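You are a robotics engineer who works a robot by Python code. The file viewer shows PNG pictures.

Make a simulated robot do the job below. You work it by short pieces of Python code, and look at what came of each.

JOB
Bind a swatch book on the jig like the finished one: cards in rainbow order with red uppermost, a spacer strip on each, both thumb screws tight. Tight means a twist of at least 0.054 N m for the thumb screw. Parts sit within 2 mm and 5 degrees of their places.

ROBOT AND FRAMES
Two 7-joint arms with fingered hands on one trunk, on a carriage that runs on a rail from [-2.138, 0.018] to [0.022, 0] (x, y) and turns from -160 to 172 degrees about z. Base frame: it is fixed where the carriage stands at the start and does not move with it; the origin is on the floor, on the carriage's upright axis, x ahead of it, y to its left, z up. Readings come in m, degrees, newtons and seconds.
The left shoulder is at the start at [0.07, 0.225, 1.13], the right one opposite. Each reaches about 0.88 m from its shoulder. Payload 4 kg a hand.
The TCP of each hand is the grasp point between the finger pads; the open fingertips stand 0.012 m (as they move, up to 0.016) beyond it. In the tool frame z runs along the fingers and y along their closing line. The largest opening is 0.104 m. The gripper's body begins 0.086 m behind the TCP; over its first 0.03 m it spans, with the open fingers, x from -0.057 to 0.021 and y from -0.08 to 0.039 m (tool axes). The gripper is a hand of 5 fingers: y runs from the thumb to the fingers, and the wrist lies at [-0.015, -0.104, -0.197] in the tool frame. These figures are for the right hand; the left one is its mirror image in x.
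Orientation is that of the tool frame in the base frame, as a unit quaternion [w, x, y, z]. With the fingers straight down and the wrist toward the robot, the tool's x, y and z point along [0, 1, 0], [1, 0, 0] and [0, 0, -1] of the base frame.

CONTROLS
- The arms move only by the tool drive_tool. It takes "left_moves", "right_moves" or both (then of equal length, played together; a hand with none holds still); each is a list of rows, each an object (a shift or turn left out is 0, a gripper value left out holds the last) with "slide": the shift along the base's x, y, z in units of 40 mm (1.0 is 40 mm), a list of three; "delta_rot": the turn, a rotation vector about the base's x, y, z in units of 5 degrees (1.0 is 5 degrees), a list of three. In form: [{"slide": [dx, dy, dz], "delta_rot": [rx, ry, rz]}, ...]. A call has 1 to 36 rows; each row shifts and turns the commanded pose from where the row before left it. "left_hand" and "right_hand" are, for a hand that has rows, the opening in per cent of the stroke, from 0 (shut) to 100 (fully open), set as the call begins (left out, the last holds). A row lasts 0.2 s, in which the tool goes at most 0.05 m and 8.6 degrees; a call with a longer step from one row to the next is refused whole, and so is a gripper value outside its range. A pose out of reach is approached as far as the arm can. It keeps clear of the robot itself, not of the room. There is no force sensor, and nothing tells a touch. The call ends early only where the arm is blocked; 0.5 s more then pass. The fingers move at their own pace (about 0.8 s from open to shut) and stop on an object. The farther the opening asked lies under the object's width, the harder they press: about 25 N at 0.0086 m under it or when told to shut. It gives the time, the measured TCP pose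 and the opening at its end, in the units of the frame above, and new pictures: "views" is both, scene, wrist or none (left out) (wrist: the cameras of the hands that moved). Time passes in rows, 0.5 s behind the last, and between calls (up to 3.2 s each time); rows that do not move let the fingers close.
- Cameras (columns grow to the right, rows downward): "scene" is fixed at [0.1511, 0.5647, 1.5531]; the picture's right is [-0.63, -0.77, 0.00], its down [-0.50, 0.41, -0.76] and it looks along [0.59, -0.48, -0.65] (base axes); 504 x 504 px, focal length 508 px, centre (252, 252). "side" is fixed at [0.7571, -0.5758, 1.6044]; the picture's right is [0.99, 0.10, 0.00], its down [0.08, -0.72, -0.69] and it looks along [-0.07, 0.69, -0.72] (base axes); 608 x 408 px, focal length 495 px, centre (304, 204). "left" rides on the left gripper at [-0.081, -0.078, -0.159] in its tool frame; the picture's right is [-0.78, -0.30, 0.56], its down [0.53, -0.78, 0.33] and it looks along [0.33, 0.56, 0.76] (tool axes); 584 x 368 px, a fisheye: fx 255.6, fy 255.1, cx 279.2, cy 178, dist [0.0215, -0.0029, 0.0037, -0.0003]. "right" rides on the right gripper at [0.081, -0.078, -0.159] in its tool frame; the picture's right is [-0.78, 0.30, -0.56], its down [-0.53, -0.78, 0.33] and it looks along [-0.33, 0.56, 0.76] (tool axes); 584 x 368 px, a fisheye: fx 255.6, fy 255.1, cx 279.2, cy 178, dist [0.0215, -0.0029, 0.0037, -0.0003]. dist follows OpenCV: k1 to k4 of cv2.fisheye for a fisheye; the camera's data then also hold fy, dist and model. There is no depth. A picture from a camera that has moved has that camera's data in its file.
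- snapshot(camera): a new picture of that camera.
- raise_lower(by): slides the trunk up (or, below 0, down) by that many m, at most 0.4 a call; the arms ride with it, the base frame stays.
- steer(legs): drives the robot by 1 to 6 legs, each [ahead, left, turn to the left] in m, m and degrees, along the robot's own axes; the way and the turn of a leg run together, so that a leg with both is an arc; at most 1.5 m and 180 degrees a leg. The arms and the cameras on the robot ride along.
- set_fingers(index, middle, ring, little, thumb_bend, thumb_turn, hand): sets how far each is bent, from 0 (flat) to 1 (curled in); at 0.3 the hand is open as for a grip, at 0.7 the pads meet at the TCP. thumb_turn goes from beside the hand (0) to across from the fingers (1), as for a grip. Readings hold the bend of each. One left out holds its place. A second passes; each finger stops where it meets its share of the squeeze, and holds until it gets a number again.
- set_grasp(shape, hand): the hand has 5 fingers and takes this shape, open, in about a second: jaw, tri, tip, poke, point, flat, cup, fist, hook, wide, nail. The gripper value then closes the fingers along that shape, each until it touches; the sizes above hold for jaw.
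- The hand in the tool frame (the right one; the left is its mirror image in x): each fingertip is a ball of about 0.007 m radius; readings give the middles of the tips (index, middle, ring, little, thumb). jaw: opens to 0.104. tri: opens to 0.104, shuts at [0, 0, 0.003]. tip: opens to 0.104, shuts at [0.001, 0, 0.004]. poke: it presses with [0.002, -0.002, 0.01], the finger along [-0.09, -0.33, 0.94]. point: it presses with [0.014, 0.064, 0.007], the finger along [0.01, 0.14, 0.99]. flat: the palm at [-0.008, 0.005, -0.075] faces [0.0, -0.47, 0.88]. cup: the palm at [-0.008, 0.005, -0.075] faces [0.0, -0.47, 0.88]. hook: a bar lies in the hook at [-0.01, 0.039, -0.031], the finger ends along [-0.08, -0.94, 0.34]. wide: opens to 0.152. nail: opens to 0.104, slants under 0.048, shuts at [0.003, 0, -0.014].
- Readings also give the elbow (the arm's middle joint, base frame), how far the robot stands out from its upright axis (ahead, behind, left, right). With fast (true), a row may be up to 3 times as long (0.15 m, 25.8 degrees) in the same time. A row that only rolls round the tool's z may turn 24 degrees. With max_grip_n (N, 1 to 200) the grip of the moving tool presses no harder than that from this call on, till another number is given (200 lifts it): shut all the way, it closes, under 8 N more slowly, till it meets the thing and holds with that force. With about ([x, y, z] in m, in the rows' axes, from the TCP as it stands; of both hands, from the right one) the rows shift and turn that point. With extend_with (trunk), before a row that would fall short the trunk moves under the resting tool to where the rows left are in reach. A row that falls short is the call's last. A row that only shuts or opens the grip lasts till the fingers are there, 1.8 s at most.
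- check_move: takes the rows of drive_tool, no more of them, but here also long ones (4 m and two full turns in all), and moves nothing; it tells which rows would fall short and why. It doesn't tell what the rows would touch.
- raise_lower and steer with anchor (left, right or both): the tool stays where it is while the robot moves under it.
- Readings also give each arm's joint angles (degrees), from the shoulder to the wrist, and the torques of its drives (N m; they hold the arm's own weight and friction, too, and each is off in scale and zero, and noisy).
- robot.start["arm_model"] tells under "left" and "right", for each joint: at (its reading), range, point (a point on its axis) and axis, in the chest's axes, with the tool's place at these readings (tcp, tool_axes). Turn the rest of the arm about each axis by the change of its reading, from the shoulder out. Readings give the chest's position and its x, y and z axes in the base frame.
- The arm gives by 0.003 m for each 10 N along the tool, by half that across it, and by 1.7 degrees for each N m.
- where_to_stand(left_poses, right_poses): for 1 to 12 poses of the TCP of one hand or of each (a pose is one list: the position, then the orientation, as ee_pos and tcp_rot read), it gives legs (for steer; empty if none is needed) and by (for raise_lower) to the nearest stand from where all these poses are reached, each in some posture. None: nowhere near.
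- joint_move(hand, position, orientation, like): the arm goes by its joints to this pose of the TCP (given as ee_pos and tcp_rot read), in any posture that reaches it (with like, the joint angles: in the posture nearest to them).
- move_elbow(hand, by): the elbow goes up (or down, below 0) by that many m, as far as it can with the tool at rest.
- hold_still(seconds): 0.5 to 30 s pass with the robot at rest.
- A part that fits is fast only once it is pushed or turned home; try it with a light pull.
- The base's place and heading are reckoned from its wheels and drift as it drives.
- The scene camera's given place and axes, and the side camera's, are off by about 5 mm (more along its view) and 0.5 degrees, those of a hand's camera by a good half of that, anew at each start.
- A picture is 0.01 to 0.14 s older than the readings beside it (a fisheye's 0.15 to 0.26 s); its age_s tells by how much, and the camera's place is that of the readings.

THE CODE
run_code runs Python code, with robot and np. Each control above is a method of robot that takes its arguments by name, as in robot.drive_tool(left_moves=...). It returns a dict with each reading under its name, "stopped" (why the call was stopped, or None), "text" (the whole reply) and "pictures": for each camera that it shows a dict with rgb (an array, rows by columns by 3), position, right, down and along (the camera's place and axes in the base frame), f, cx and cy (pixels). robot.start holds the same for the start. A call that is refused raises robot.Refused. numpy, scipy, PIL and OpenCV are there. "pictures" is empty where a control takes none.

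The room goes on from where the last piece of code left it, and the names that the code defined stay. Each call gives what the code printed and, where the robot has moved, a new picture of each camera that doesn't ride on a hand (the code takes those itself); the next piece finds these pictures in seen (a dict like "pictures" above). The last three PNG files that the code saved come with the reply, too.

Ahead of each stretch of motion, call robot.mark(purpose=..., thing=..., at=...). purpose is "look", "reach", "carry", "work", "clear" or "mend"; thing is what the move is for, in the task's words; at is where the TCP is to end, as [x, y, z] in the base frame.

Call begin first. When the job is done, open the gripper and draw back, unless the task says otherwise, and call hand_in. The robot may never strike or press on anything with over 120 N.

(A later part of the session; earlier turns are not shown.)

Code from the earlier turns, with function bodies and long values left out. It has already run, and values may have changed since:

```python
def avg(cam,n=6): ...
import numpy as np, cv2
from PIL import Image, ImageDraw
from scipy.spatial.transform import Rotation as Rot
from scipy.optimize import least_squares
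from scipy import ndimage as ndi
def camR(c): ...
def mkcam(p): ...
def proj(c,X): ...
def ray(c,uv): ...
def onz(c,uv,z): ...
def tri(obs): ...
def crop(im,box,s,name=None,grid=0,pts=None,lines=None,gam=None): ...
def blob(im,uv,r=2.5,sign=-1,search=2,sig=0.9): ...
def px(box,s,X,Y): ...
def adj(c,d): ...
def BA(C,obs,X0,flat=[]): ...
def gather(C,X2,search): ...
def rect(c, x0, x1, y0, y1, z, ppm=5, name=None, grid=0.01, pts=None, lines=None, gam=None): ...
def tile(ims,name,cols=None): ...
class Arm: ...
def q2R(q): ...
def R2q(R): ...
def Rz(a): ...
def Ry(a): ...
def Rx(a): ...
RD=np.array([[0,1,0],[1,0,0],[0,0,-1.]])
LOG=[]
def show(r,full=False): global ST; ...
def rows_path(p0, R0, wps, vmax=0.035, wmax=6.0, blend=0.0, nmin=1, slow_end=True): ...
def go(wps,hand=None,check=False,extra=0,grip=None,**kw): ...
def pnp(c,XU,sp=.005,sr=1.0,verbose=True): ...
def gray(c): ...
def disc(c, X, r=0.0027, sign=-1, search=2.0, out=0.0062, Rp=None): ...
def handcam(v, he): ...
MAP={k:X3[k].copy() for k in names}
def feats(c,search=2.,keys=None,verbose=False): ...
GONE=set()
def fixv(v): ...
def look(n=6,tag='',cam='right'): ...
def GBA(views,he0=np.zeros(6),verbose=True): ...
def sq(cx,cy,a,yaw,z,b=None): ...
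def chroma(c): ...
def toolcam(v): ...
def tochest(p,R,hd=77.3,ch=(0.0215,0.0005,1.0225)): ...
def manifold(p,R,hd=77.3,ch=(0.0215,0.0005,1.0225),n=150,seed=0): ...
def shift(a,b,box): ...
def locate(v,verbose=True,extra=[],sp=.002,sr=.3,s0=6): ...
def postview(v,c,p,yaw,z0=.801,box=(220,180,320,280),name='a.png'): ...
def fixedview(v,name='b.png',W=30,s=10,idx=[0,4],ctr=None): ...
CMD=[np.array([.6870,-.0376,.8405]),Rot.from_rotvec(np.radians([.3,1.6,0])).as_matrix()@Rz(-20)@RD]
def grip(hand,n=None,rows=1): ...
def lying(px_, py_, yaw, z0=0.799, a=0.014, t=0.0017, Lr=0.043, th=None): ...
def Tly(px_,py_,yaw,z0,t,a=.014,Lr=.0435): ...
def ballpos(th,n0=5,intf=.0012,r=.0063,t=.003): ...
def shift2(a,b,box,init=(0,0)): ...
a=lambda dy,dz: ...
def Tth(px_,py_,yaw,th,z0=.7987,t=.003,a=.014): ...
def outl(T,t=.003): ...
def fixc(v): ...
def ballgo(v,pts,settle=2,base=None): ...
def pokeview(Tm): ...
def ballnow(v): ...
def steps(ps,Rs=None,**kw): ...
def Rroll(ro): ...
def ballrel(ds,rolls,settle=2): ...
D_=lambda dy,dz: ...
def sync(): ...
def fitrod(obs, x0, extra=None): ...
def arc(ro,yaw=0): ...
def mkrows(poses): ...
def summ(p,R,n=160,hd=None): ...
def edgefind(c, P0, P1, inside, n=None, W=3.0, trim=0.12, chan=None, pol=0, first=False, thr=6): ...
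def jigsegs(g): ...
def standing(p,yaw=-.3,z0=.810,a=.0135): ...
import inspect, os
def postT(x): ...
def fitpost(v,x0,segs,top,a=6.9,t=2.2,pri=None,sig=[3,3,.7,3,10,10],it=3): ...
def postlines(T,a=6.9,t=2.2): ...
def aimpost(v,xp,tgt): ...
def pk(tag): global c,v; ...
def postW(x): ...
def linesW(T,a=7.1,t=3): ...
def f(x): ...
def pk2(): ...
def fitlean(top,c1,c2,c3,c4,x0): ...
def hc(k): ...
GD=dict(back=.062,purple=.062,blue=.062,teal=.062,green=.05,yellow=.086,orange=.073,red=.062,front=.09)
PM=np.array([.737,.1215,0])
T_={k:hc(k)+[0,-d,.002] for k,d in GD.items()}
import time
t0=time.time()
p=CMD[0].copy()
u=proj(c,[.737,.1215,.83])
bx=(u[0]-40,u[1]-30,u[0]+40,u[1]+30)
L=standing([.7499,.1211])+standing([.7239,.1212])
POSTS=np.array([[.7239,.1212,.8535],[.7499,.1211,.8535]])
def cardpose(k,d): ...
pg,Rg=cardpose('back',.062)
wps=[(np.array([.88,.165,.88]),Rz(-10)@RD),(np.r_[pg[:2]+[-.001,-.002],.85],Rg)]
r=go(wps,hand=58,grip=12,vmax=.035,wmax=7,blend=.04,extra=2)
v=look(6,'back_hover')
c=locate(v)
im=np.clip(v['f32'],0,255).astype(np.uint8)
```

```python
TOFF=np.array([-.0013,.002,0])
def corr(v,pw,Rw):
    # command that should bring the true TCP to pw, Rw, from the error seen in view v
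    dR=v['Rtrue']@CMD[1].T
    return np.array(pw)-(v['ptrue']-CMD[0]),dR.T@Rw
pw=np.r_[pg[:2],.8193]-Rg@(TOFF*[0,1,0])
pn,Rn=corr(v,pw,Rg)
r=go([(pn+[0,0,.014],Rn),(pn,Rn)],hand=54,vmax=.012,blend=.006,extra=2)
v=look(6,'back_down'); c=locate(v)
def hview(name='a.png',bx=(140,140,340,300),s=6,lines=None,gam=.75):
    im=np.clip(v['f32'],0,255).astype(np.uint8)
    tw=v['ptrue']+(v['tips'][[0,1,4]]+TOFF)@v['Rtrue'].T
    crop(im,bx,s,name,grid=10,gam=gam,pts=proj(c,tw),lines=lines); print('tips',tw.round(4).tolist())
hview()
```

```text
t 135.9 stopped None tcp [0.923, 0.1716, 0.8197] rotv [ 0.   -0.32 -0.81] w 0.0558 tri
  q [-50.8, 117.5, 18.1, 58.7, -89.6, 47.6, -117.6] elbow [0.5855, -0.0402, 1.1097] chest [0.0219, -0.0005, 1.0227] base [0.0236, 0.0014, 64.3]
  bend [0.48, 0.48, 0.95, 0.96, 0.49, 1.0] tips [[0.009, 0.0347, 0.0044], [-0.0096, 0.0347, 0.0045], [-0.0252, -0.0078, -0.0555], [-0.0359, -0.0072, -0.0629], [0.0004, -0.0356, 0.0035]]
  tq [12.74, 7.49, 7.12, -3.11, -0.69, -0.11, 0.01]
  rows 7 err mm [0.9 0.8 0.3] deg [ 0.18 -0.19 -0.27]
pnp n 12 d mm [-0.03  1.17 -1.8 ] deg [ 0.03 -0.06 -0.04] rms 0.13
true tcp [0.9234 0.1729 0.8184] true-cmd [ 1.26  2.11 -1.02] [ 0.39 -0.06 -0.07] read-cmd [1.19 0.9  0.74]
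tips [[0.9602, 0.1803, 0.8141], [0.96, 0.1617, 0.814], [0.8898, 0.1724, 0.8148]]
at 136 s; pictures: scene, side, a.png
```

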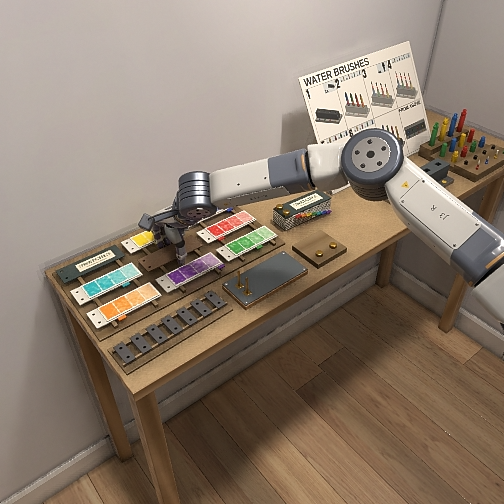

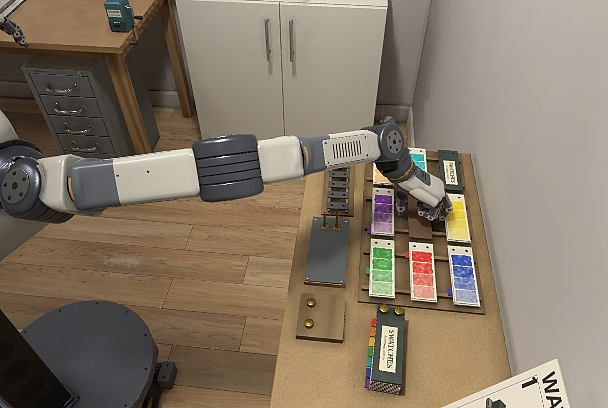

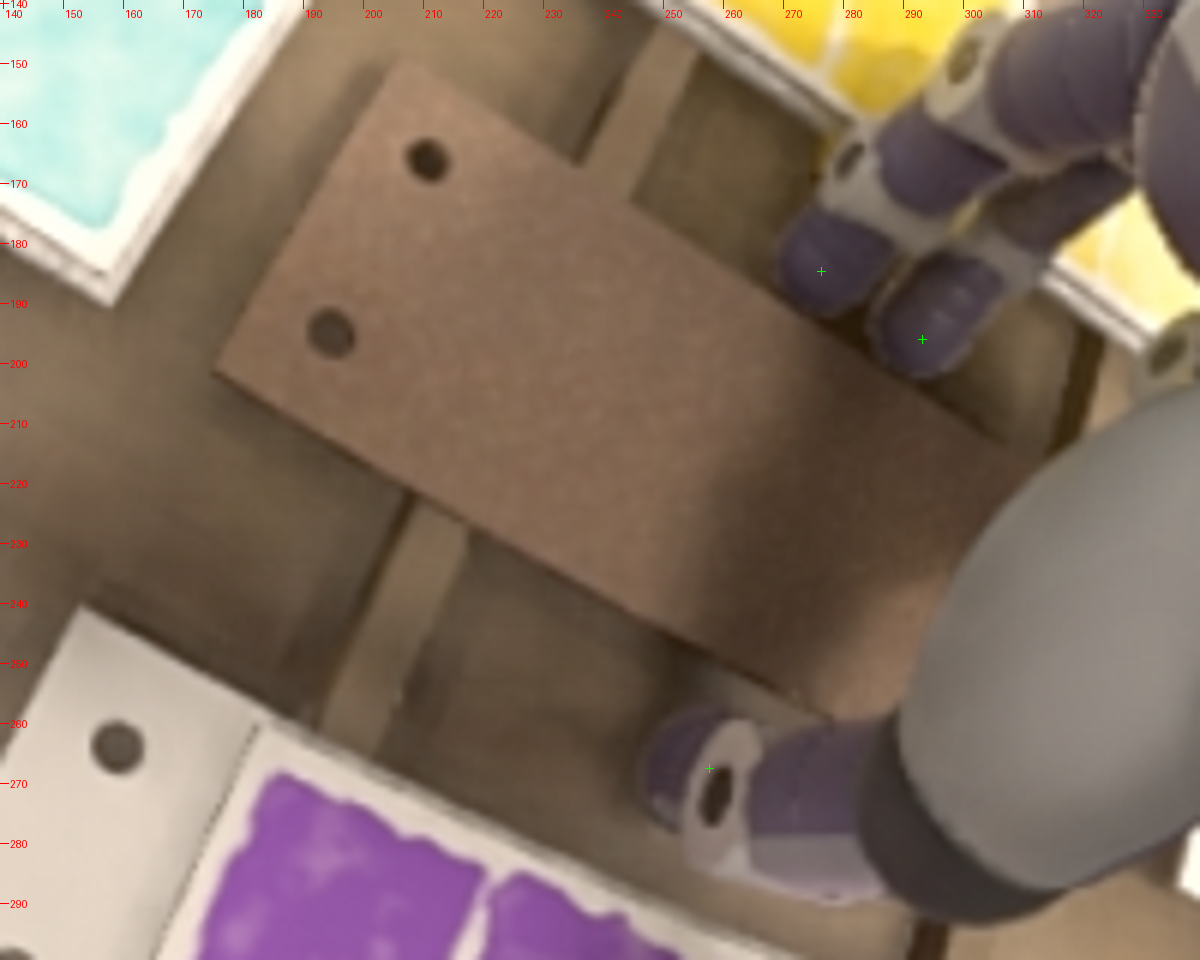

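```python
p=CMD[0]+[.001,0,.0008]
r=steps([p]*4,right_hand=38.,max_grip_n=10)
v=look(6,'back_grip'); GONE|={'back_a','back_b'}; c=locate(v)
def holes(v,X,search=5,r=.0027):
    # X: guesses in the tool frame; returns pixel centres
    ct=toolcam(v); out=[]
    for x in X:
        d=disc(ct,x,r=r,search=search,out=.0056); out.append(d)
    return out
Xg=[v['Rtrue'].T@(MAP['back_'+s]-v['ptrue']) for s in 'ab']; H0=holes(v,Xg); print(np.round(Xg,4)); print(H0)
hview()
Hw=np.array([onz(c,h['uv'],.8165) for h in H0]); print(Hw, np.linalg.norm(Hw[1]-Hw[0]))
```

```text
t 137.2 stopped None tcp [0.9242, 0.172, 0.8217] rotv [ 0.08 -0.24 -0.81] w 0.0437 tri
  q [-51.0, 117.7, 18.2, 58.4, -89.3, 47.7, -117.8] elbow [0.5864, -0.0387, 1.1122] chest [0.022, -0.0005, 1.0227] base [0.0236, 0.0014, 64.3]
  bend [0.54, 0.54, 0.98, 1.0, 0.54, 1.0] tips [[0.0083, 0.0283, 0.0039], [-0.0079, 0.0297, 0.0032], [-0.0251, -0.0069, -0.0594], [-0.0361, -0.0075, -0.0657], [-0.0002, -0.0294, 0.0029]]
  tq [12.11, 7.62, 7.64, -2.69, -0.65, 0.01, -0.06]
err [1.1 1.2 1.5]
pnp n 10 d mm [ 0.57  1.11 -2.66] deg [ 0.08 -0.03  0.04] rms 0.13
true tcp [0.9239 0.1736 0.8194] true-cmd [ 0.78  2.74 -0.82] [ 0.43 -0.07 -0.07] read-cmd [0.07 1.36 1.91]
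[[ 0.0623 -0.0101  0.003 ]
 [ 0.0622  0.0159  0.0032]]
[{'uv': array([194.17284708, 196.97781407]), 'amp': 42.67720735310742, 'r': 2.9381481589986205, 'sig': 0.5475991024622737, 'rms': 3.535890729161509, 'off': array([-0.69537097,  0.48046723]), 'bg': 80.55027677315569}, {'uv': array([210.10698192, 168.36899519]), 'amp': 82.19093405239295, 'r': 2.7725066145117823, 'sig': 0.8003617890888326, 'rms': 6.212833882226513, 'off': array([-0.81883221,  0.54118198]), 'bg': 105.8393545467713}]
tips [[0.9543, 0.1803, 0.8156], [0.9555, 0.1641, 0.8162], [0.8965, 0.1724, 0.8164]]
[[0.91390407 0.23627951 0.8165    ]
 [0.93964906 0.23592185 0.8165    ]] 0.02574746761820196
at 137 s; pictures: scene, side, a.png
```

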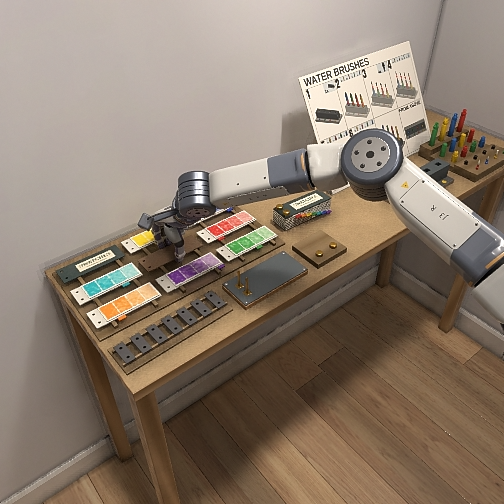

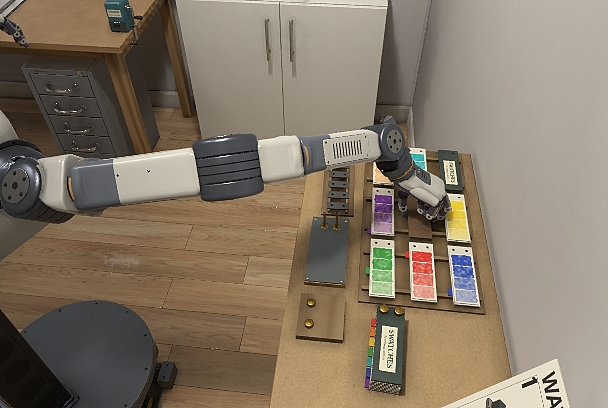

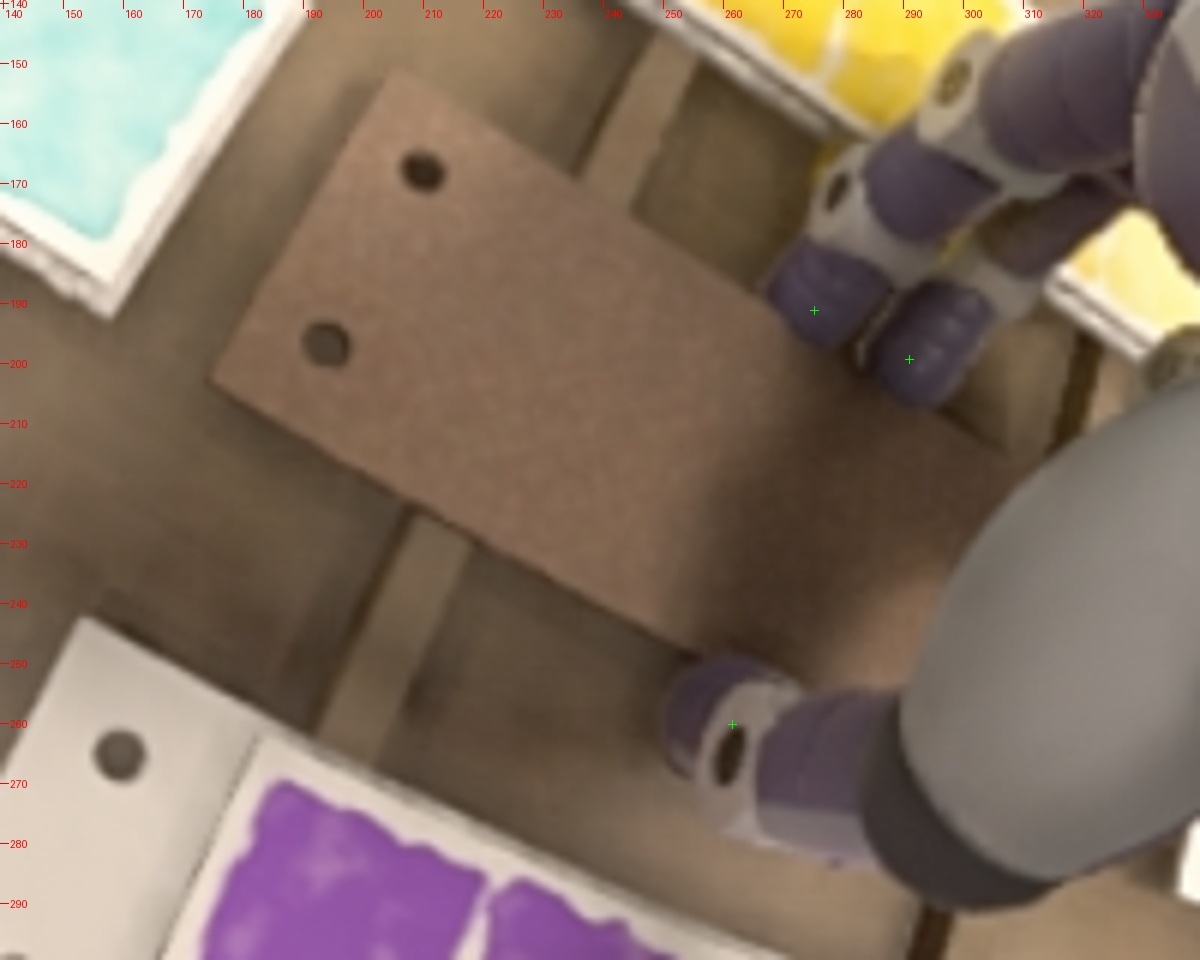

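```python
XH=np.array([v['Rtrue'].T@(h-v['ptrue']) for h in Hw]); VG=v
robot.mark(purpose='carry',thing='back cover',at=[0.734,0.059,0.825])
p=CMD[0].copy()
r=steps([p+[0,0,z] for z in (.003,.008,.015,.02,.02,.02)])
v=look(6,'back_lift'); c=locate(v)
H1=holes(v,XH); print([(h['uv']-g['uv']).round(2) for h,g in zip(H1,H0)],[round(h['r'],2) for h in H1])
hview()
```

```text
t 138.6 stopped None tcp [0.9244, 0.1712, 0.8408] rotv [ 0.08 -0.24 -0.81] w 0.0436 tri
  q [-48.2, 117.6, 18.7, 58.0, -89.2, 50.3, -119.9] elbow [0.5809, -0.0437, 1.1138] chest [0.0206, 0.0005, 1.0198] base [0.0236, 0.0014, 64.3]
  bend [0.54, 0.54, 1.0, 1.0, 0.54, 1.0] tips [[0.0083, 0.0283, 0.0039], [-0.0079, 0.0297, 0.0032], [-0.0251, -0.0048, -0.0647], [-0.0368, -0.0057, -0.0697], [-0.0002, -0.0294, 0.0029]]
  tq [12.63, 8.52, 7.75, -2.63, -0.7, 0.02, -0.1]
err [1.3 0.4 0.6]
pnp n 10 d mm [-0.79  0.76 -2.58] deg [ 0.14  0.01 -0.05] rms 0.12
true tcp [0.9249 0.1728 0.8392] true-cmd [ 1.76  2.01 -1.03] [ 0.48 -0.06 -0.1 ] read-cmd [2.66 0.93 1.76]
[array([-0.58,  1.45]), array([-0.78,  0.67])] [2.95, 2.74]
tips [[0.9553, 0.1795, 0.8354], [0.9565, 0.1633, 0.836], [0.8975, 0.1717, 0.8362]]
at 139 s; pictures: scene, side, a.png
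```

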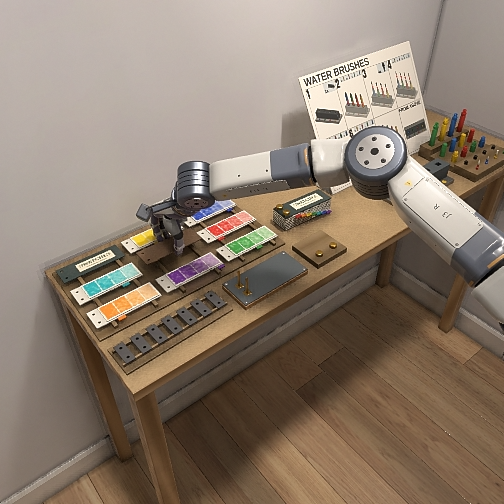

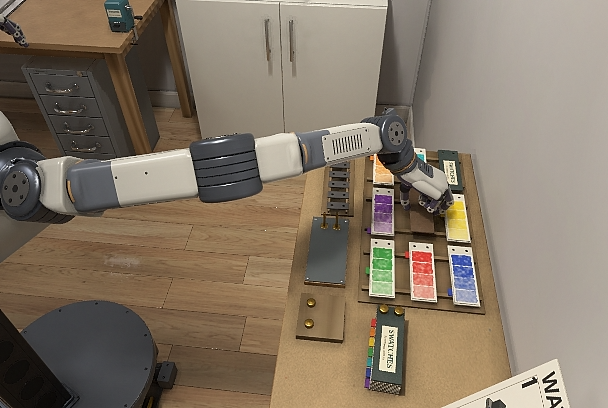

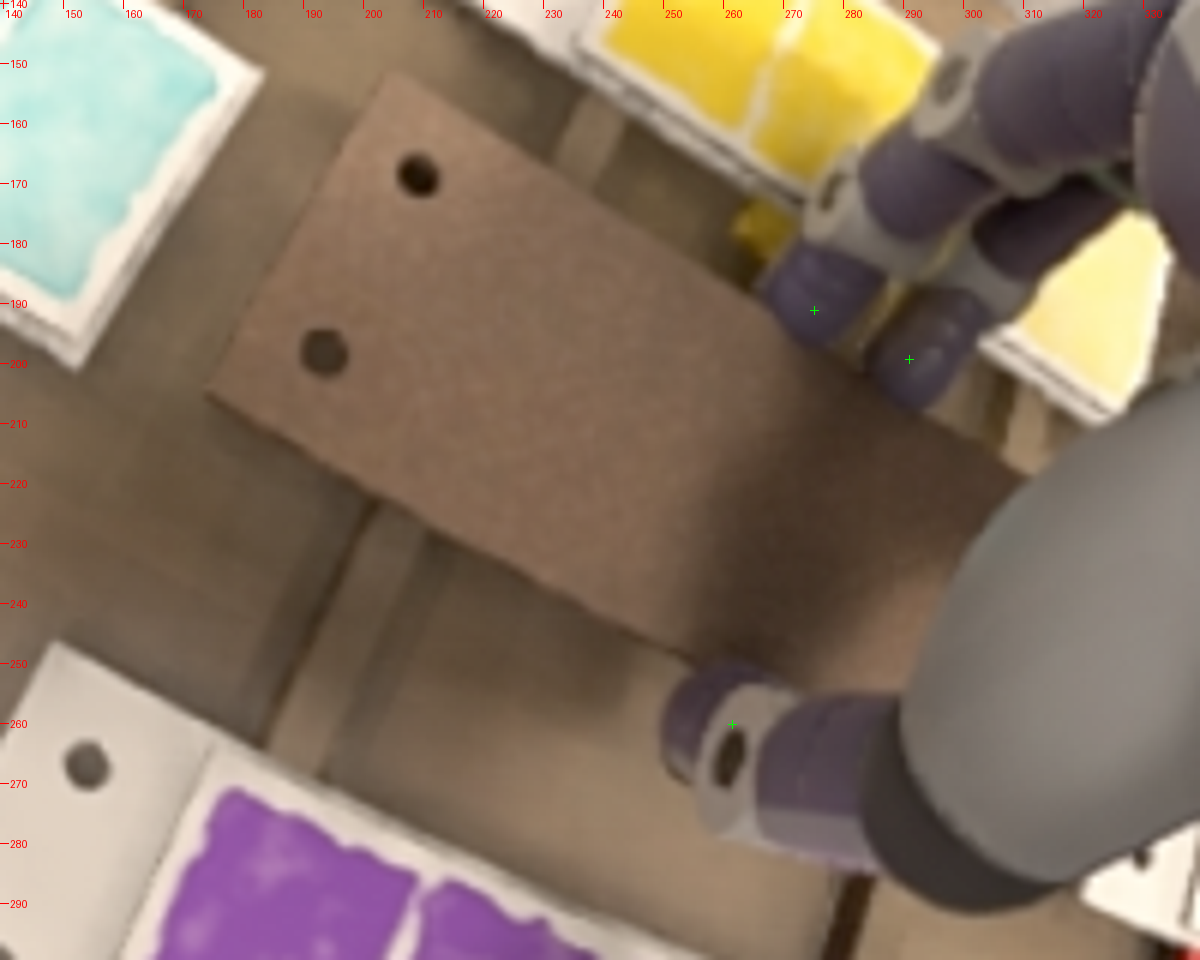

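```python
def handmask(v):
    # rough mask of the hand in the picture (tri grip at about 48 mm)
    m=np.ones(v['f32'].shape[:2],np.uint8); ct=toolcam(v)
    for t,r in zip(v['tips'][[0,1,4]]+TOFF,(14,14,17)):
        u=proj(ct,t); cv2.circle(m,(int(u[0]),int(u[1])),r,0,-1)
    cv2.fillPoly(m,[np.array([(330,196),(308,215),(294,235),(285,252),(255,250),(255,290),(300,368),(584,368),(584,0),(330,0)])],0)
    return m
class Part:
    def __init__(s,v,Hw,kind='cover',zs=0.):
        # frame: origin between the holes on the top face, X across (a->b), Y toward the near end, Z up; kept in tool axes
        s.v=v; s.kind=kind; o=Hw.mean(0); X=Hw[1]-Hw[0]; X[2]=0; X/=np.linalg.norm(X); Rw=np.array([X,np.cross([0,0,1.],X),[0,0,1.]]).T
        s.R0=v['Rtrue'].T@Rw; s.t0=v['Rtrue'].T@(o-v['ptrue']); s.x=np.zeros(6)
        xs,ys=np.meshgrid(np.arange(-21,21.1,.7),np.arange(-125 if kind!='sp' else -8,8.1,.7)); P=np.stack([xs.ravel(),ys.ravel(),0*xs.ravel()],1)/1000
        if kind=='card': P=P[(P[:,1]<-.0175)]; P[:,2]=zs
        P=P[np.hypot(np.abs(P[:,0])-.013,P[:,1])>.0045]
        ct=toolcam(v); u=proj(ct,P@s.R0.T+s.t0); m=handmask(v); ok=m[np.clip(u[:,1].round().astype(int),0,367),np.clip(u[:,0].round().astype(int),0,583)]>0
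        s.P=P[ok]; s.u0=u[ok]
    def pose(s,x=None):
        x=s.x if x is None else x; dR=Rot.from_rotvec(np.radians(x[3:])).as_matrix(); c0=np.array([0,0,.004])
        return dR@s.R0,dR@(s.t0-c0)+c0+x[:3]/1000
    def T(s,P,x=None):
        R,t=s.pose(x); return np.asarray(P)@R.T+t
    def bp(s,v,u):
        m=np.zeros(v['f32'].shape[:2],np.float32); m[u[:,1].round().astype(int),u[:,0].round().astype(int)]=1; m=cv2.morphologyEx(m,cv2.MORPH_CLOSE,np.ones((3,3),np.uint8))
        g=np.log(v['f32']+8); G=lambda a,sg:np.stack([ndi.gaussian_filter(a[...,k]*m,sg)/(ndi.gaussian_filter(m,sg)+1e-6) for k in range(3)],-1)
        d=G(g,.8)-G(g,2.6)
        if s.kind!='card': d=d.mean(2,keepdims=True)
        return d
    def track(s,v,x0=None,sig=(2,2,2,4,4,4),verbose=True):
        ct=toolcam(v); x=np.array(s.x if x0 is None else x0,float); B0=s.bp(s.v,s.u0)
        sm=lambda B,u:np.concatenate([ndi.map_coordinates(B[...,k],[u[:,1],u[:,0]],order=3,prefilter=False) for k in range(B.shape[2])])
        a=sm(B0,s.u0); sd=a.std()
        for it in range(3):
            B=s.bp(v,proj(ct,s.T(s.P,x)))
            def f(x):
                b=sm(B,proj(ct,s.T(s.P,x))); b=b*sd/b.std(); return np.r_[(b-a)/sd*.35,x/np.array(sig)]
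            o=least_squares(f,x,loss='soft_l1',f_scale=.35,diff_step=None,x_scale=1.0); x=o.x
        b=sm(B,proj(ct,s.T(s.P,x))); cc=np.corrcoef(a,b)[0,1]; s.x=x; s.cc=cc
        J=o.jac; cov=np.linalg.inv(J.T@J)
        if verbose: print('track',x.round(2),'sd',np.sqrt(np.diag(cov)).round(2),'cc %.3f'%cc,'holes(tool mm)',(s.holes()*1000).round(2).tolist())
        return x
    def holes(s,z=0.): return s.T(np.array([[-.013,0,z],[.013,0,z]]))
PT=Part(VG,Hw); print(len(PT.P),(PT.holes()*1000).round(2))
PT.track(v,x0=[0,-.5,0,0,0,0])
print(proj(toolcam(v),PT.holes()),[h['uv'] for h in H1])
```

```text
7246 [[ 62.58 -10.79   3.11]
 [ 62.5   15.21   3.2 ]]
track [ 0.   -0.6   0.08 -0.09  0.05 -0.38] sd [0.03 0.03 0.04 0.07 0.05 0.04] cc 0.959 holes(tool mm) [[62.51, -11.81, 3.15], [62.6, 14.19, 3.2]]
[[193.50931266 198.41026473]
 [209.46835448 169.22173419]] [array([193.59364629, 198.42792878]), array([209.32349518, 169.03436025])]
at 139 s; pictures: none, as the robot has not moved
```

```python
JY=-.28
def aimpart(PT,mid,yaw=JY,pitch=0.):
    # true tool pose that puts the part's origin (between the holes, top face) at mid, level
    R,t=PT.pose(); Rw=Rz(yaw)@Rx(pitch)@R.T; return np.array(mid)-Rw@t,Rw
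PMID=POSTS.mean(0)
pw,Rw=aimpart(PT,PMID+[0,-.017,.0085]); pn,Rn=corr(v,pw,Rw); print(pn)
wps=[(CMD[0]+[-.02,-.015,.03],None),(pn+[.02,0,.008],Rn),(pn,Rn)]
r=go(wps,check=True,vmax=.028,blend=.02)
r=go(wps,vmax=.028,blend=.02,extra=2)
v=look(8,'back_hov2'); c=locate(v); PT.track(v)
Image.fromarray(np.clip(v['f32'],0,255).astype(np.uint8)).resize((1168,736),Image.BICUBIC).save('b.png')
hview(bx=(150,130,270,230),s=10,lines=[proj(c,l) for l in standing(POSTS[0])+standing(POSTS[1])])
```

```text
[0.73341542 0.03958851 0.86598277]
11 every row is in reach
right fingertips at the last pose, as now bent (base frame): [[0.762, 0.049, 0.863], [0.763, 0.032, 0.864], [0.729, 0.016, 0.932], [0.728, 0.004, 0.937], [0.704, 0.041, 0.864]]
t 141.4 stopped None tcp [0.7358, 0.0411, 0.8667] rotv [-0.32  0.   -0.65] w 0.0427 tri
  q [28.6, 124.5, -47.7, 116.0, -108.4, 55.6, -95.3] elbow [0.4836, -0.2246, 1.1877] chest [0.0207, 0.0008, 1.0228] base [0.0236, 0.0014, 64.3]
  bend [0.54, 0.54, 1.0, 1.0, 0.54, 1.0] tips [[0.0083, 0.0283, 0.0039], [-0.0085, 0.0282, 0.0041], [-0.0248, -0.0048, -0.066], [-0.0384, -0.0058, -0.0713], [-0.0002, -0.0294, 0.0029]]
  tq [1.24, 9.04, 9.24, -0.98, -0.79, 0.12, -0.01]
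  rows 13 err mm [2.4 1.5 0.7] deg [-0.04  0.06 -0.27]
pnp n 21 d mm [-0.11  1.14 -0.65] deg [ 0.11 -0.01 -0.01] rms 0.21
true tcp [0.7359 0.0415 0.8648] true-cmd [ 2.53  1.93 -1.21] [ 0.17  0.09 -0.3 ] read-cmd [ 2.62  0.5  -0.42]
track [-0.1  -0.52  0.18  0.04  1.08  0.3 ] sd [0.02 0.03 0.04 0.07 0.06 0.04] cc 0.611 holes(tool mm) [[62.51, -10.98, 2.11], [62.3, 15.02, 2.22]]
tips [[0.7663, 0.0481, 0.8608], [0.766, 0.0314, 0.8607], [0.7085, 0.0403, 0.8619]]
at 141 s; pictures: scene, side, b.png, a.png
```

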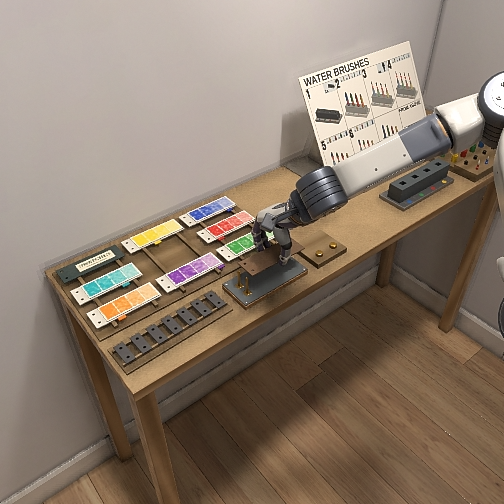

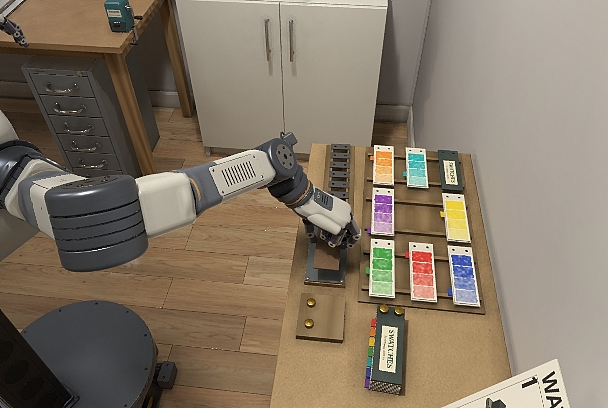

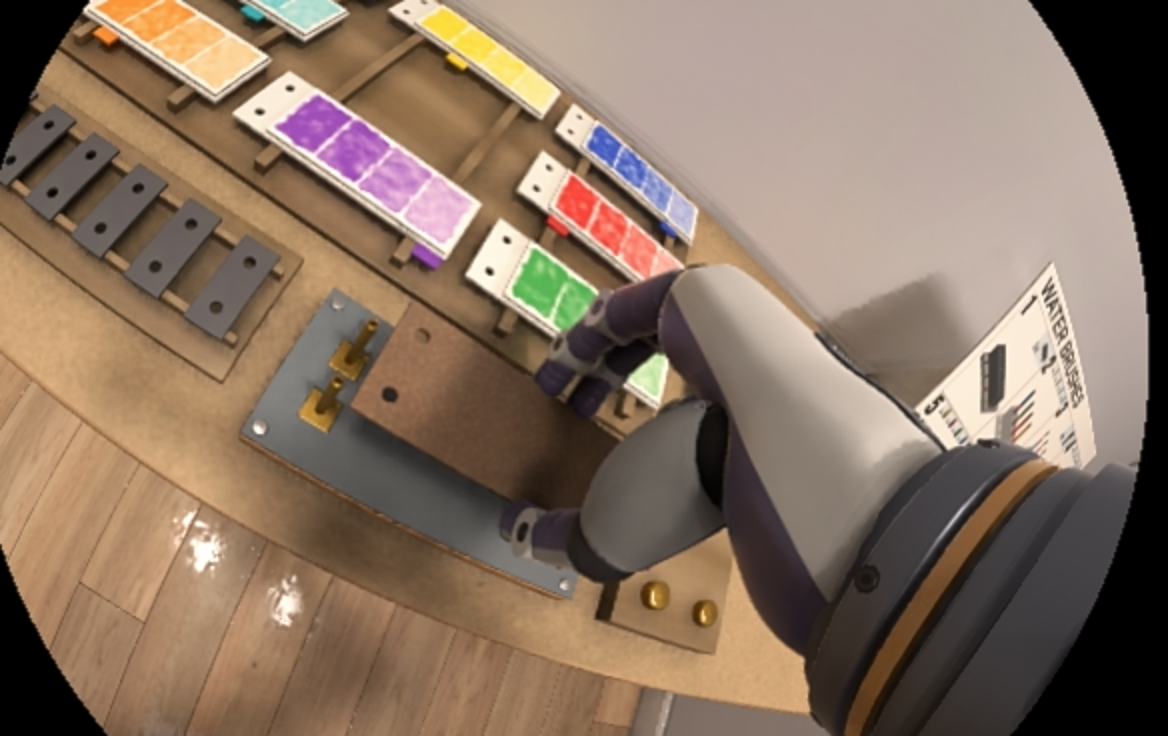

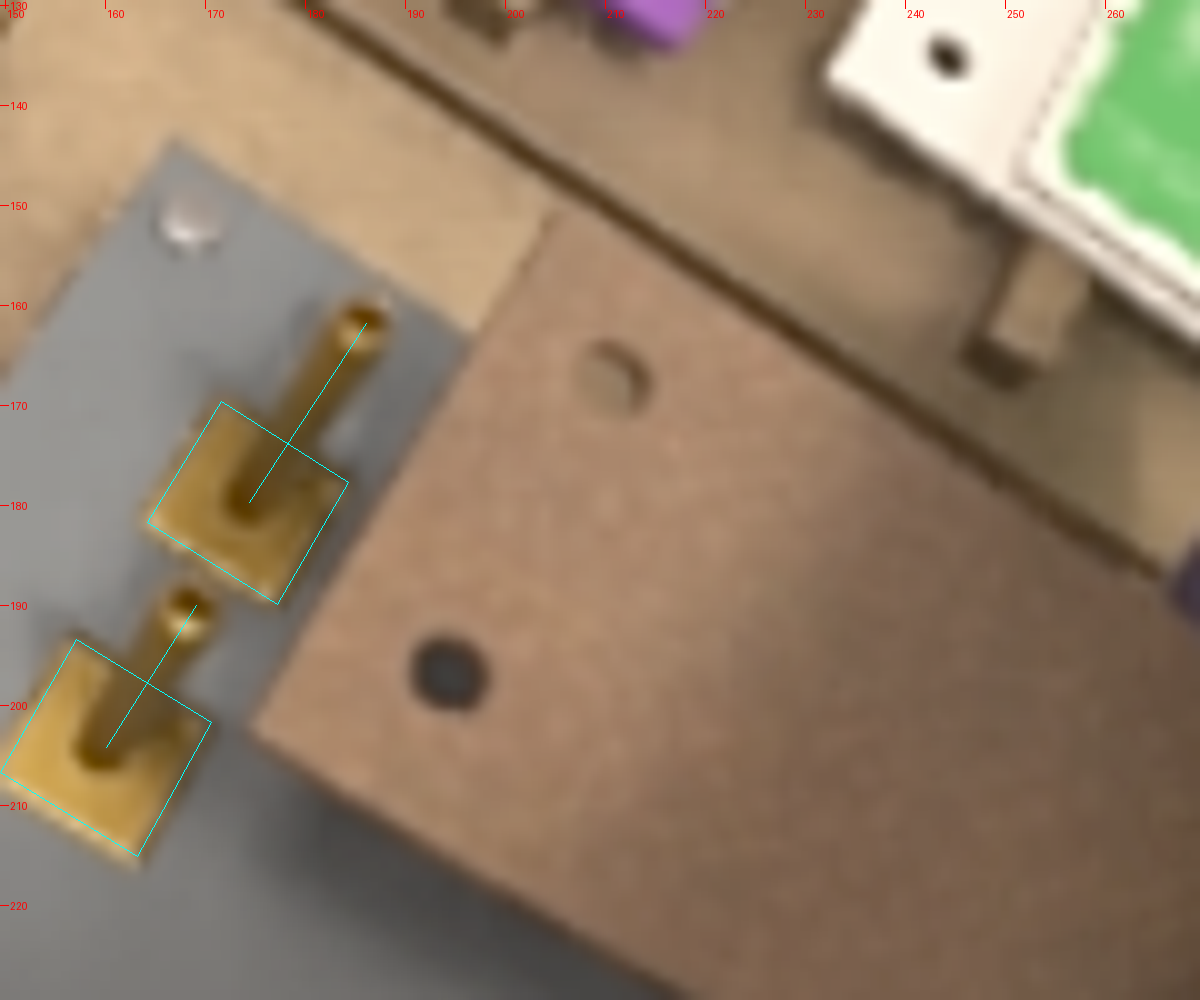

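```python
def rodfit(c,P,z0=.82,z1=.851,r=.002,verbose=True):
    # lateral offsets of the rod's two silhouette edges
    P=np.array(P[:2]); d=P-c['t'][:2]; d/=np.linalg.norm(d); n=np.array([-d[1],d[0]]); out=[]
    for s in (1,-1):
        E=edgefind(c,np.r_[P+s*r*n,z0],np.r_[P+s*r*n,z1],np.r_[P,(z0+z1)/2],n=12,W=1.8,trim=0,thr=4)
        for t,u,nn,m in E:
            z=z0+t*(z1-z0); u0=proj(c,np.r_[P,z]); J=proj(c,np.r_[P+n*1e-3,z])-u0; out.append((s,z,(u-u0)@nn/(J@nn)))
    return np.array(out),n
def footfit(c,P,z=.813,a=.0071):
    P=np.array(P[:2]); M=[]
    S=sq(P[0],P[1],2*a,-.3,z)
    for i in range(4):
        for t,u,nn,m in edgefind(c,S[i],S[i+1],np.r_[P,z],n=8,W=1.6,trim=.15,chan=(1,.2,-1.2),pol=-1,thr=4): M.append((i,t,u,nn))
    def f(x):
        S=sq(P[0]+x[0]/1e3,P[1]+x[1]/1e3,x[2]/1e3,x[3],z); return [(proj(c,S[i]+t*(S[i+1]-S[i]))-u)@nn for i,t,u,nn in M]
    o=least_squares(f,[0,0,14,0],loss='soft_l1',f_scale=.2); return P+o.x[:2]/1e3,o.x[2:],np.std(o.fun),len(M)
for P in POSTS:
    print(footfit(c,P))
    o,n=rodfit(c,P,z0=.832); print(n.round(2),[ (s,o[o[:,0]==s][:,2].round(2).tolist()) for s in (1,-1)])
print(onz(c,[168.3,190.8],.853),onz(c,[185.7,162.4],.853))
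H2=holes(v,PT.holes()); print(proj(toolcam(v),PT.holes()),H2)
Hn=v['ptrue']+PT.holes()@v['Rtrue'].T; print(Hn)
th=np.linspace(0,2*np.pi,25); CIR=np.stack([np.cos(th),np.sin(th),0*th],1)
im=np.clip(v['f32'],0,255).astype(np.uint8)
Ls=[proj(c,h+CIR*.0028) for h in Hn]+[proj(c,P+[-.0005,.0001,-dz]+CIR*rr) for P in POSTS for dz,rr in ((.001,.002),(0,.0012))]
crop(im,(158,152,222,206),20,'a.png',grid=5,gam=.8,lines=Ls)
```

```text
(array([0.72341301, 0.12147946]), array([14.23438384, -0.83915984]), 0.10232395546744627, 30)
[0.05 1.  ] [(1, [2.98, 2.97, 2.74, 2.53, 2.55, 2.6, 2.62, 2.65, 2.72, 0.68, 0.64, 1.81]), (-1, [-3.5, -2.99, -2.2, -2.08, -2.05, -2.08, -2.1, -2.17, -2.28, -0.84, -0.96, -2.55])]
(array([0.74981273, 0.1213582 ]), array([14.10672132, -0.9114349 ]), 0.1079629508522291, 30)
[0.04 1.  ] [(1, [2.36, 2.4, 2.43, 2.42, 2.43, 2.43, 2.41, 2.4, 2.42, 2.48, 2.5, 2.36]), (-1, [-2.09, -2.07, -2.14, -2.22, -2.21, -2.2, -2.2, -2.26, -2.29, -2.37, -2.52, -1.18])]
[0.72327696 0.12147083 0.853     ] [0.74954476 0.12117458 0.853     ]
[[194.45955517 197.01354794]
 [210.75421436 168.09683037]] [{'uv': array([194.49490927, 196.95189955]), 'amp': 77.56470041985429, 'r': 2.793331178130456, 'sig': 0.6331434929162666, 'rms': 3.7154480000242556, 'off': array([ 0.03535411, -0.06164839]), 'bg': 113.24088083433749}, {'uv': array([211.66354538, 167.15668352]), 'amp': 36.61107524578917, 'r': 2.829447528172564, 'sig': 0.7794236349070988, 'rms': 7.33735197052462, 'off': array([ 0.90933103, -0.94014685]), 'bg': 117.84341189494265}]
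[[0.72569742 0.1041476  0.86254771]
 [0.75169184 0.10362452 0.86241998]]
at 141 s; pictures: a.png
```

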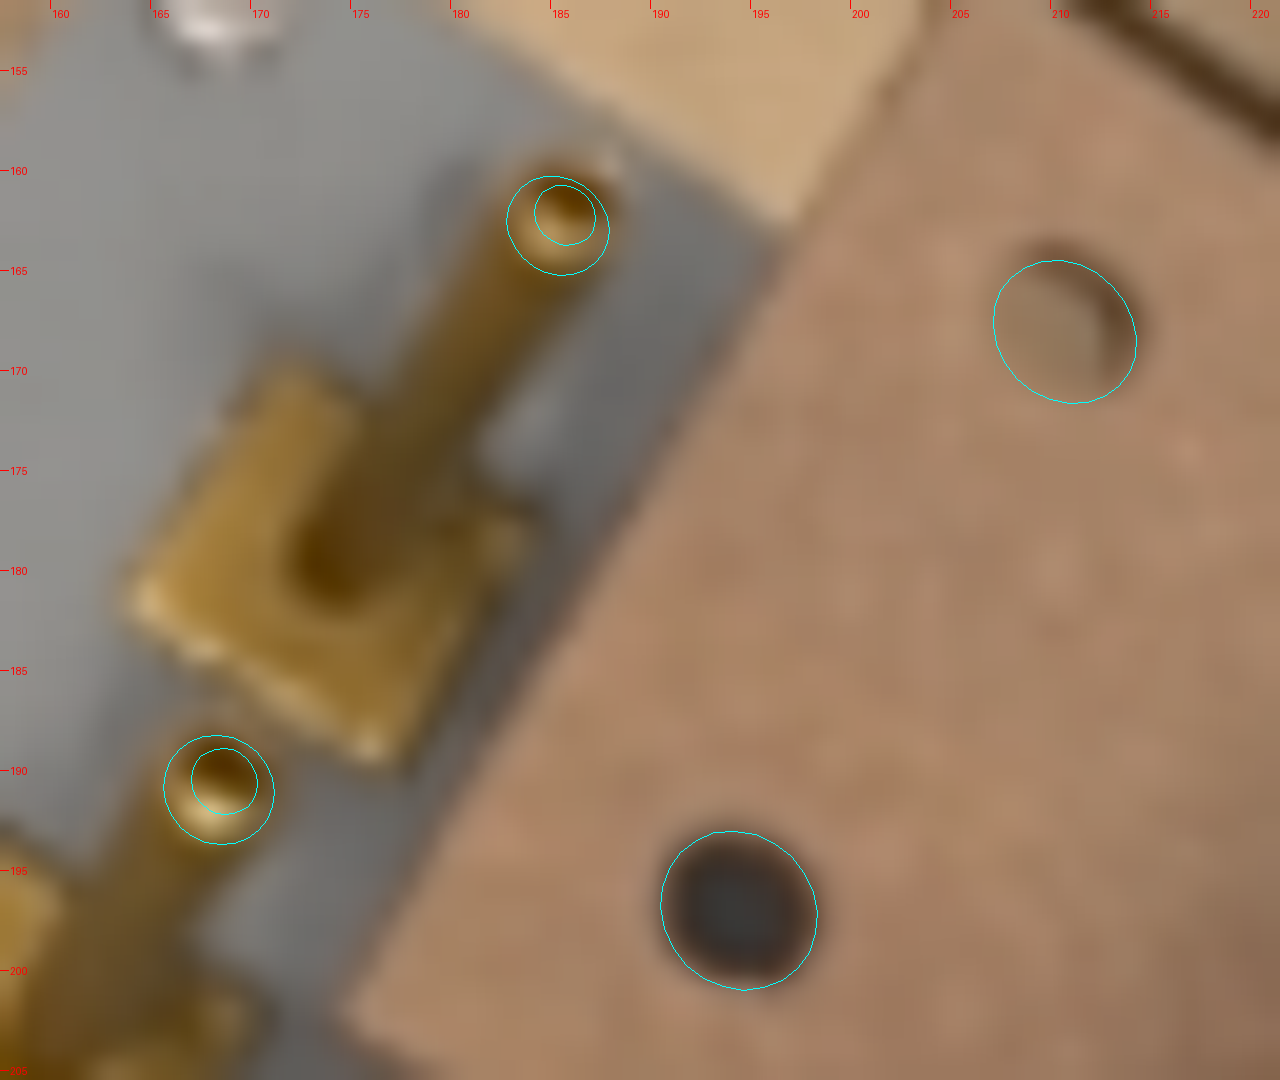

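```python
POSTS=np.array([[.7234,.12145,.8537],[.7497,.1213,.8537]]); PMID=POSTS.mean(0)
pw,Rw=aimpart(PT,PMID+[0,0,.005]); pn,Rn=corr(v,pw,Rw); print(pn-CMD[0])
r=steps([CMD[0]*.7+pn*.3+[0,0,.0012],CMD[0]*.25+pn*.75+[0,0,.0028],pn+[0,0,.0025],pn,pn,pn],Rs=[Rn]*6)
def partlook(tag,n=6,track=True,bx=None,s=18):
    global v,c
    v=look(n,tag); c=locate(v)
    if track: PT.track(v)
    Hn=v['ptrue']+PT.holes()@v['Rtrue'].T; R,t=PT.pose(); Rw=v['Rtrue']@R
    print('holes-posts mm',((Hn-POSTS)*1000).round(2).tolist(),'mean',((Hn-POSTS).mean(0)*1000).round(2),'rot',np.degrees(Rot.from_matrix(Rw).as_rotvec()).round(2))
    im=np.clip(v['f32'],0,255).astype(np.uint8); u=proj(c,Hn.mean(0)); bx=bx or (u[0]-24,u[1]-26,u[0]+24,u[1]+26)
    Ls=[proj(c,h+CIR*.0028) for h in Hn]+[proj(c,P+[0,0,-.001]+CIR*.002) for P in POSTS]
    tile([crop(im,bx,s,grid=5,gam=.8),crop(im,bx,s,grid=5,gam=.8,lines=Ls)],'a.png')
    return Hn
Hn=partlook('back_al1')
```

```text
[-0.00120529  0.01748747 -0.00301561]
t 142.7 stopped None tcp [0.7323, 0.0571, 0.8624] rotv [-0.97 -0.16  0.32] w 0.0427 tri
  q [26.3, 122.2, -44.2, 115.9, -109.4, 58.1, -94.5] elbow [0.4905, -0.2198, 1.1809] chest [0.0207, 0.0008, 1.0228] base [0.0236, 0.0014, 64.3]
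  bend [0.54, 0.54, 1.0, 1.0, 0.54, 1.0] tips [[0.0083, 0.0283, 0.0039], [-0.0085, 0.0282, 0.0041], [-0.0248, -0.0048, -0.066], [-0.0384, -0.0058, -0.0713], [-0.0002, -0.0294, 0.0029]]
  tq [1.98, 9.28, 9.17, -0.93, -0.76, 0.06, 0.01]
err [ 0.1  0.  -0.6]
pnp n 22 d mm [ 0.85  0.63 -1.98] deg [-0.1   0.04  0.04] rms 0.2
true tcp [0.7333 0.0581 0.8621] true-cmd [ 1.08  0.99 -0.86] [ 0.06  0.37 -0.12] read-cmd [0.29 0.58 1.04]
track [-0.15 -0.62  0.19  0.04  1.25  0.31] sd [0.03 0.03 0.04 0.08 0.06 0.04] cc 0.673 holes(tool mm) [[62.45, -11.07, 1.93], [62.23, 14.93, 2.04]]
holes-posts mm [[-1.59, -1.05, 5.47], [-1.89, -0.95, 5.34]] mean [-1.74 -1.    5.41] rot [ 0.06  0.28 -0.12]
at 143 s; pictures: scene, side, a.png
```

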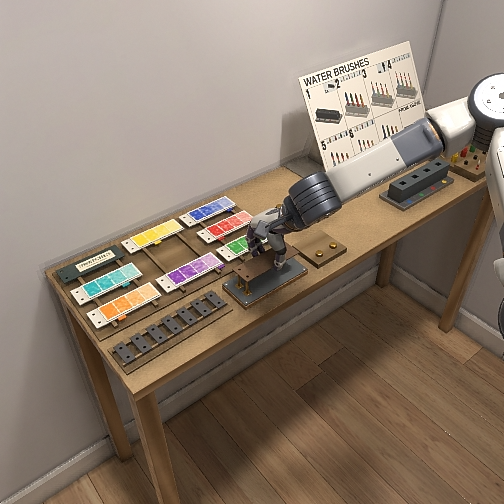

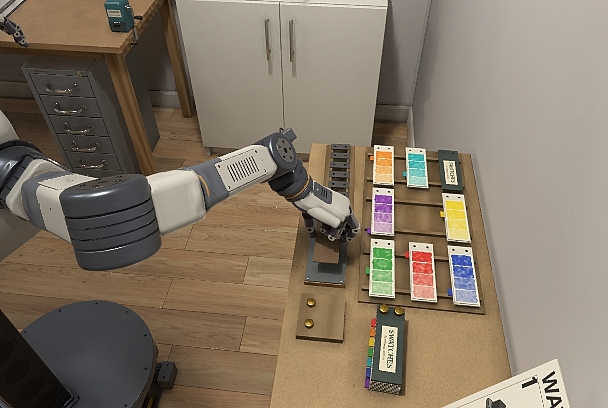

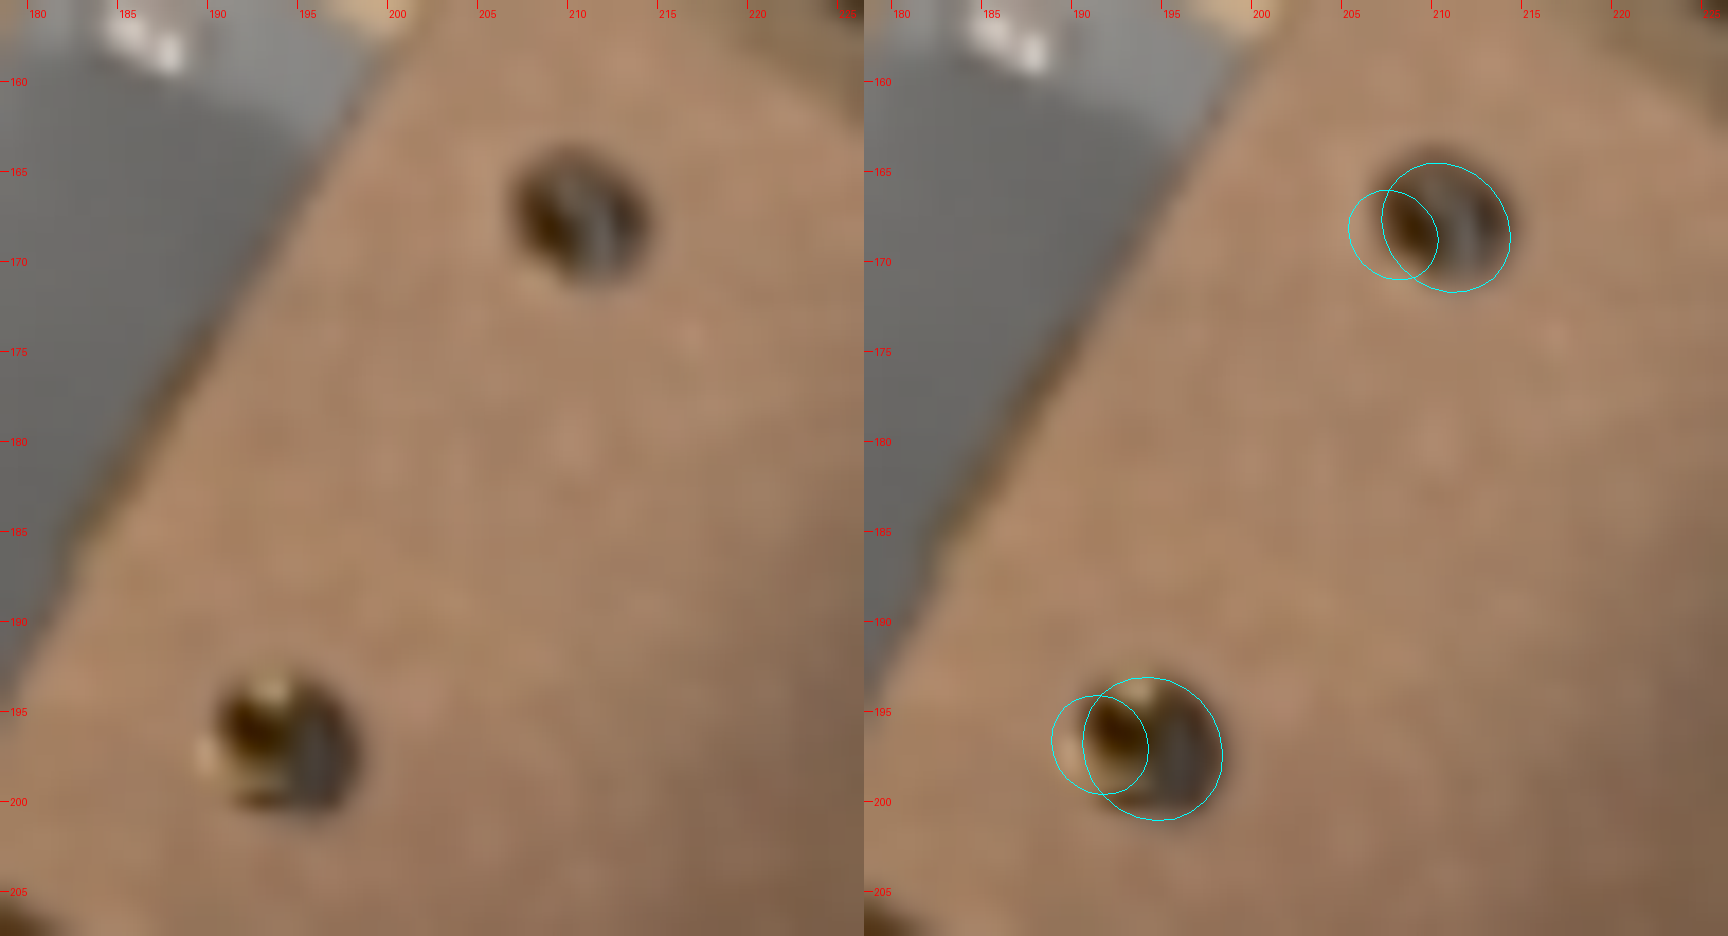

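```python
def nudge(d,rv=None,n=2,settle=3):
    p=CMD[0].copy(); d=np.array(d)/1000; R0=CMD[1]
    Rs=[Rot.from_rotvec(np.radians(rv)*min(1,(i+1)/n)).as_matrix()@R0 for i in range(n+settle)] if rv is not None else None
    rows=mkrows([(p+d*min(1,(i+1)/n),Rs[i] if Rs else R0) for i in range(n+settle)])
    r=robot.drive_tool(right_moves=rows); CMD[0]=p+d
    if Rs: CMD[1]=Rs[-1]
    global ST
    ST=r; LOG.append({k:x for k,x in r.items() if k!='pictures'})
    print('t',r['clock'],r['stopped'],'q',r['right_joint angles'],'tq',r['right_joint torques'],'w',r['right_width'],'err',((np.array(r['right_ee_pos'])-CMD[0])*1000).round(1)); return r
r=nudge([1.74,1.0,-1.3],n=1,settle=2)
Hn=partlook('back_al2')
```

```text
t 143.4 None q [26.1, 121.8, -43.9, 115.5, -109.6, 58.2, -94.5] tq [1.74, 9.56, 8.78, -1.0, -0.86, 0.04, 0.05] w 0.0427 err [ 1.5  0.  -0.3]
pnp n 22 d mm [-0.94  0.11 -1.87] deg [0.01 0.02 0.  ] rms 0.17
true tcp [0.7346 0.0598 0.861 ] true-cmd [ 0.65  1.68 -0.71] [ 0.14  0.41 -0.12] read-cmd [1.63 1.53 1.2 ]
track [-0.16 -0.64  0.19  0.02  1.26  0.33] sd [0.03 0.03 0.04 0.09 0.07 0.04] cc 0.677 holes(tool mm) [[62.45, -11.07, 1.92], [62.22, 14.93, 2.03]]
holes-posts mm [[-0.28, 0.64, 4.42], [-0.58, 0.73, 4.28]] mean [-0.43  0.69  4.35] rot [ 0.15  0.3  -0.14]
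at 143 s; pictures: scene, side, a.png
```

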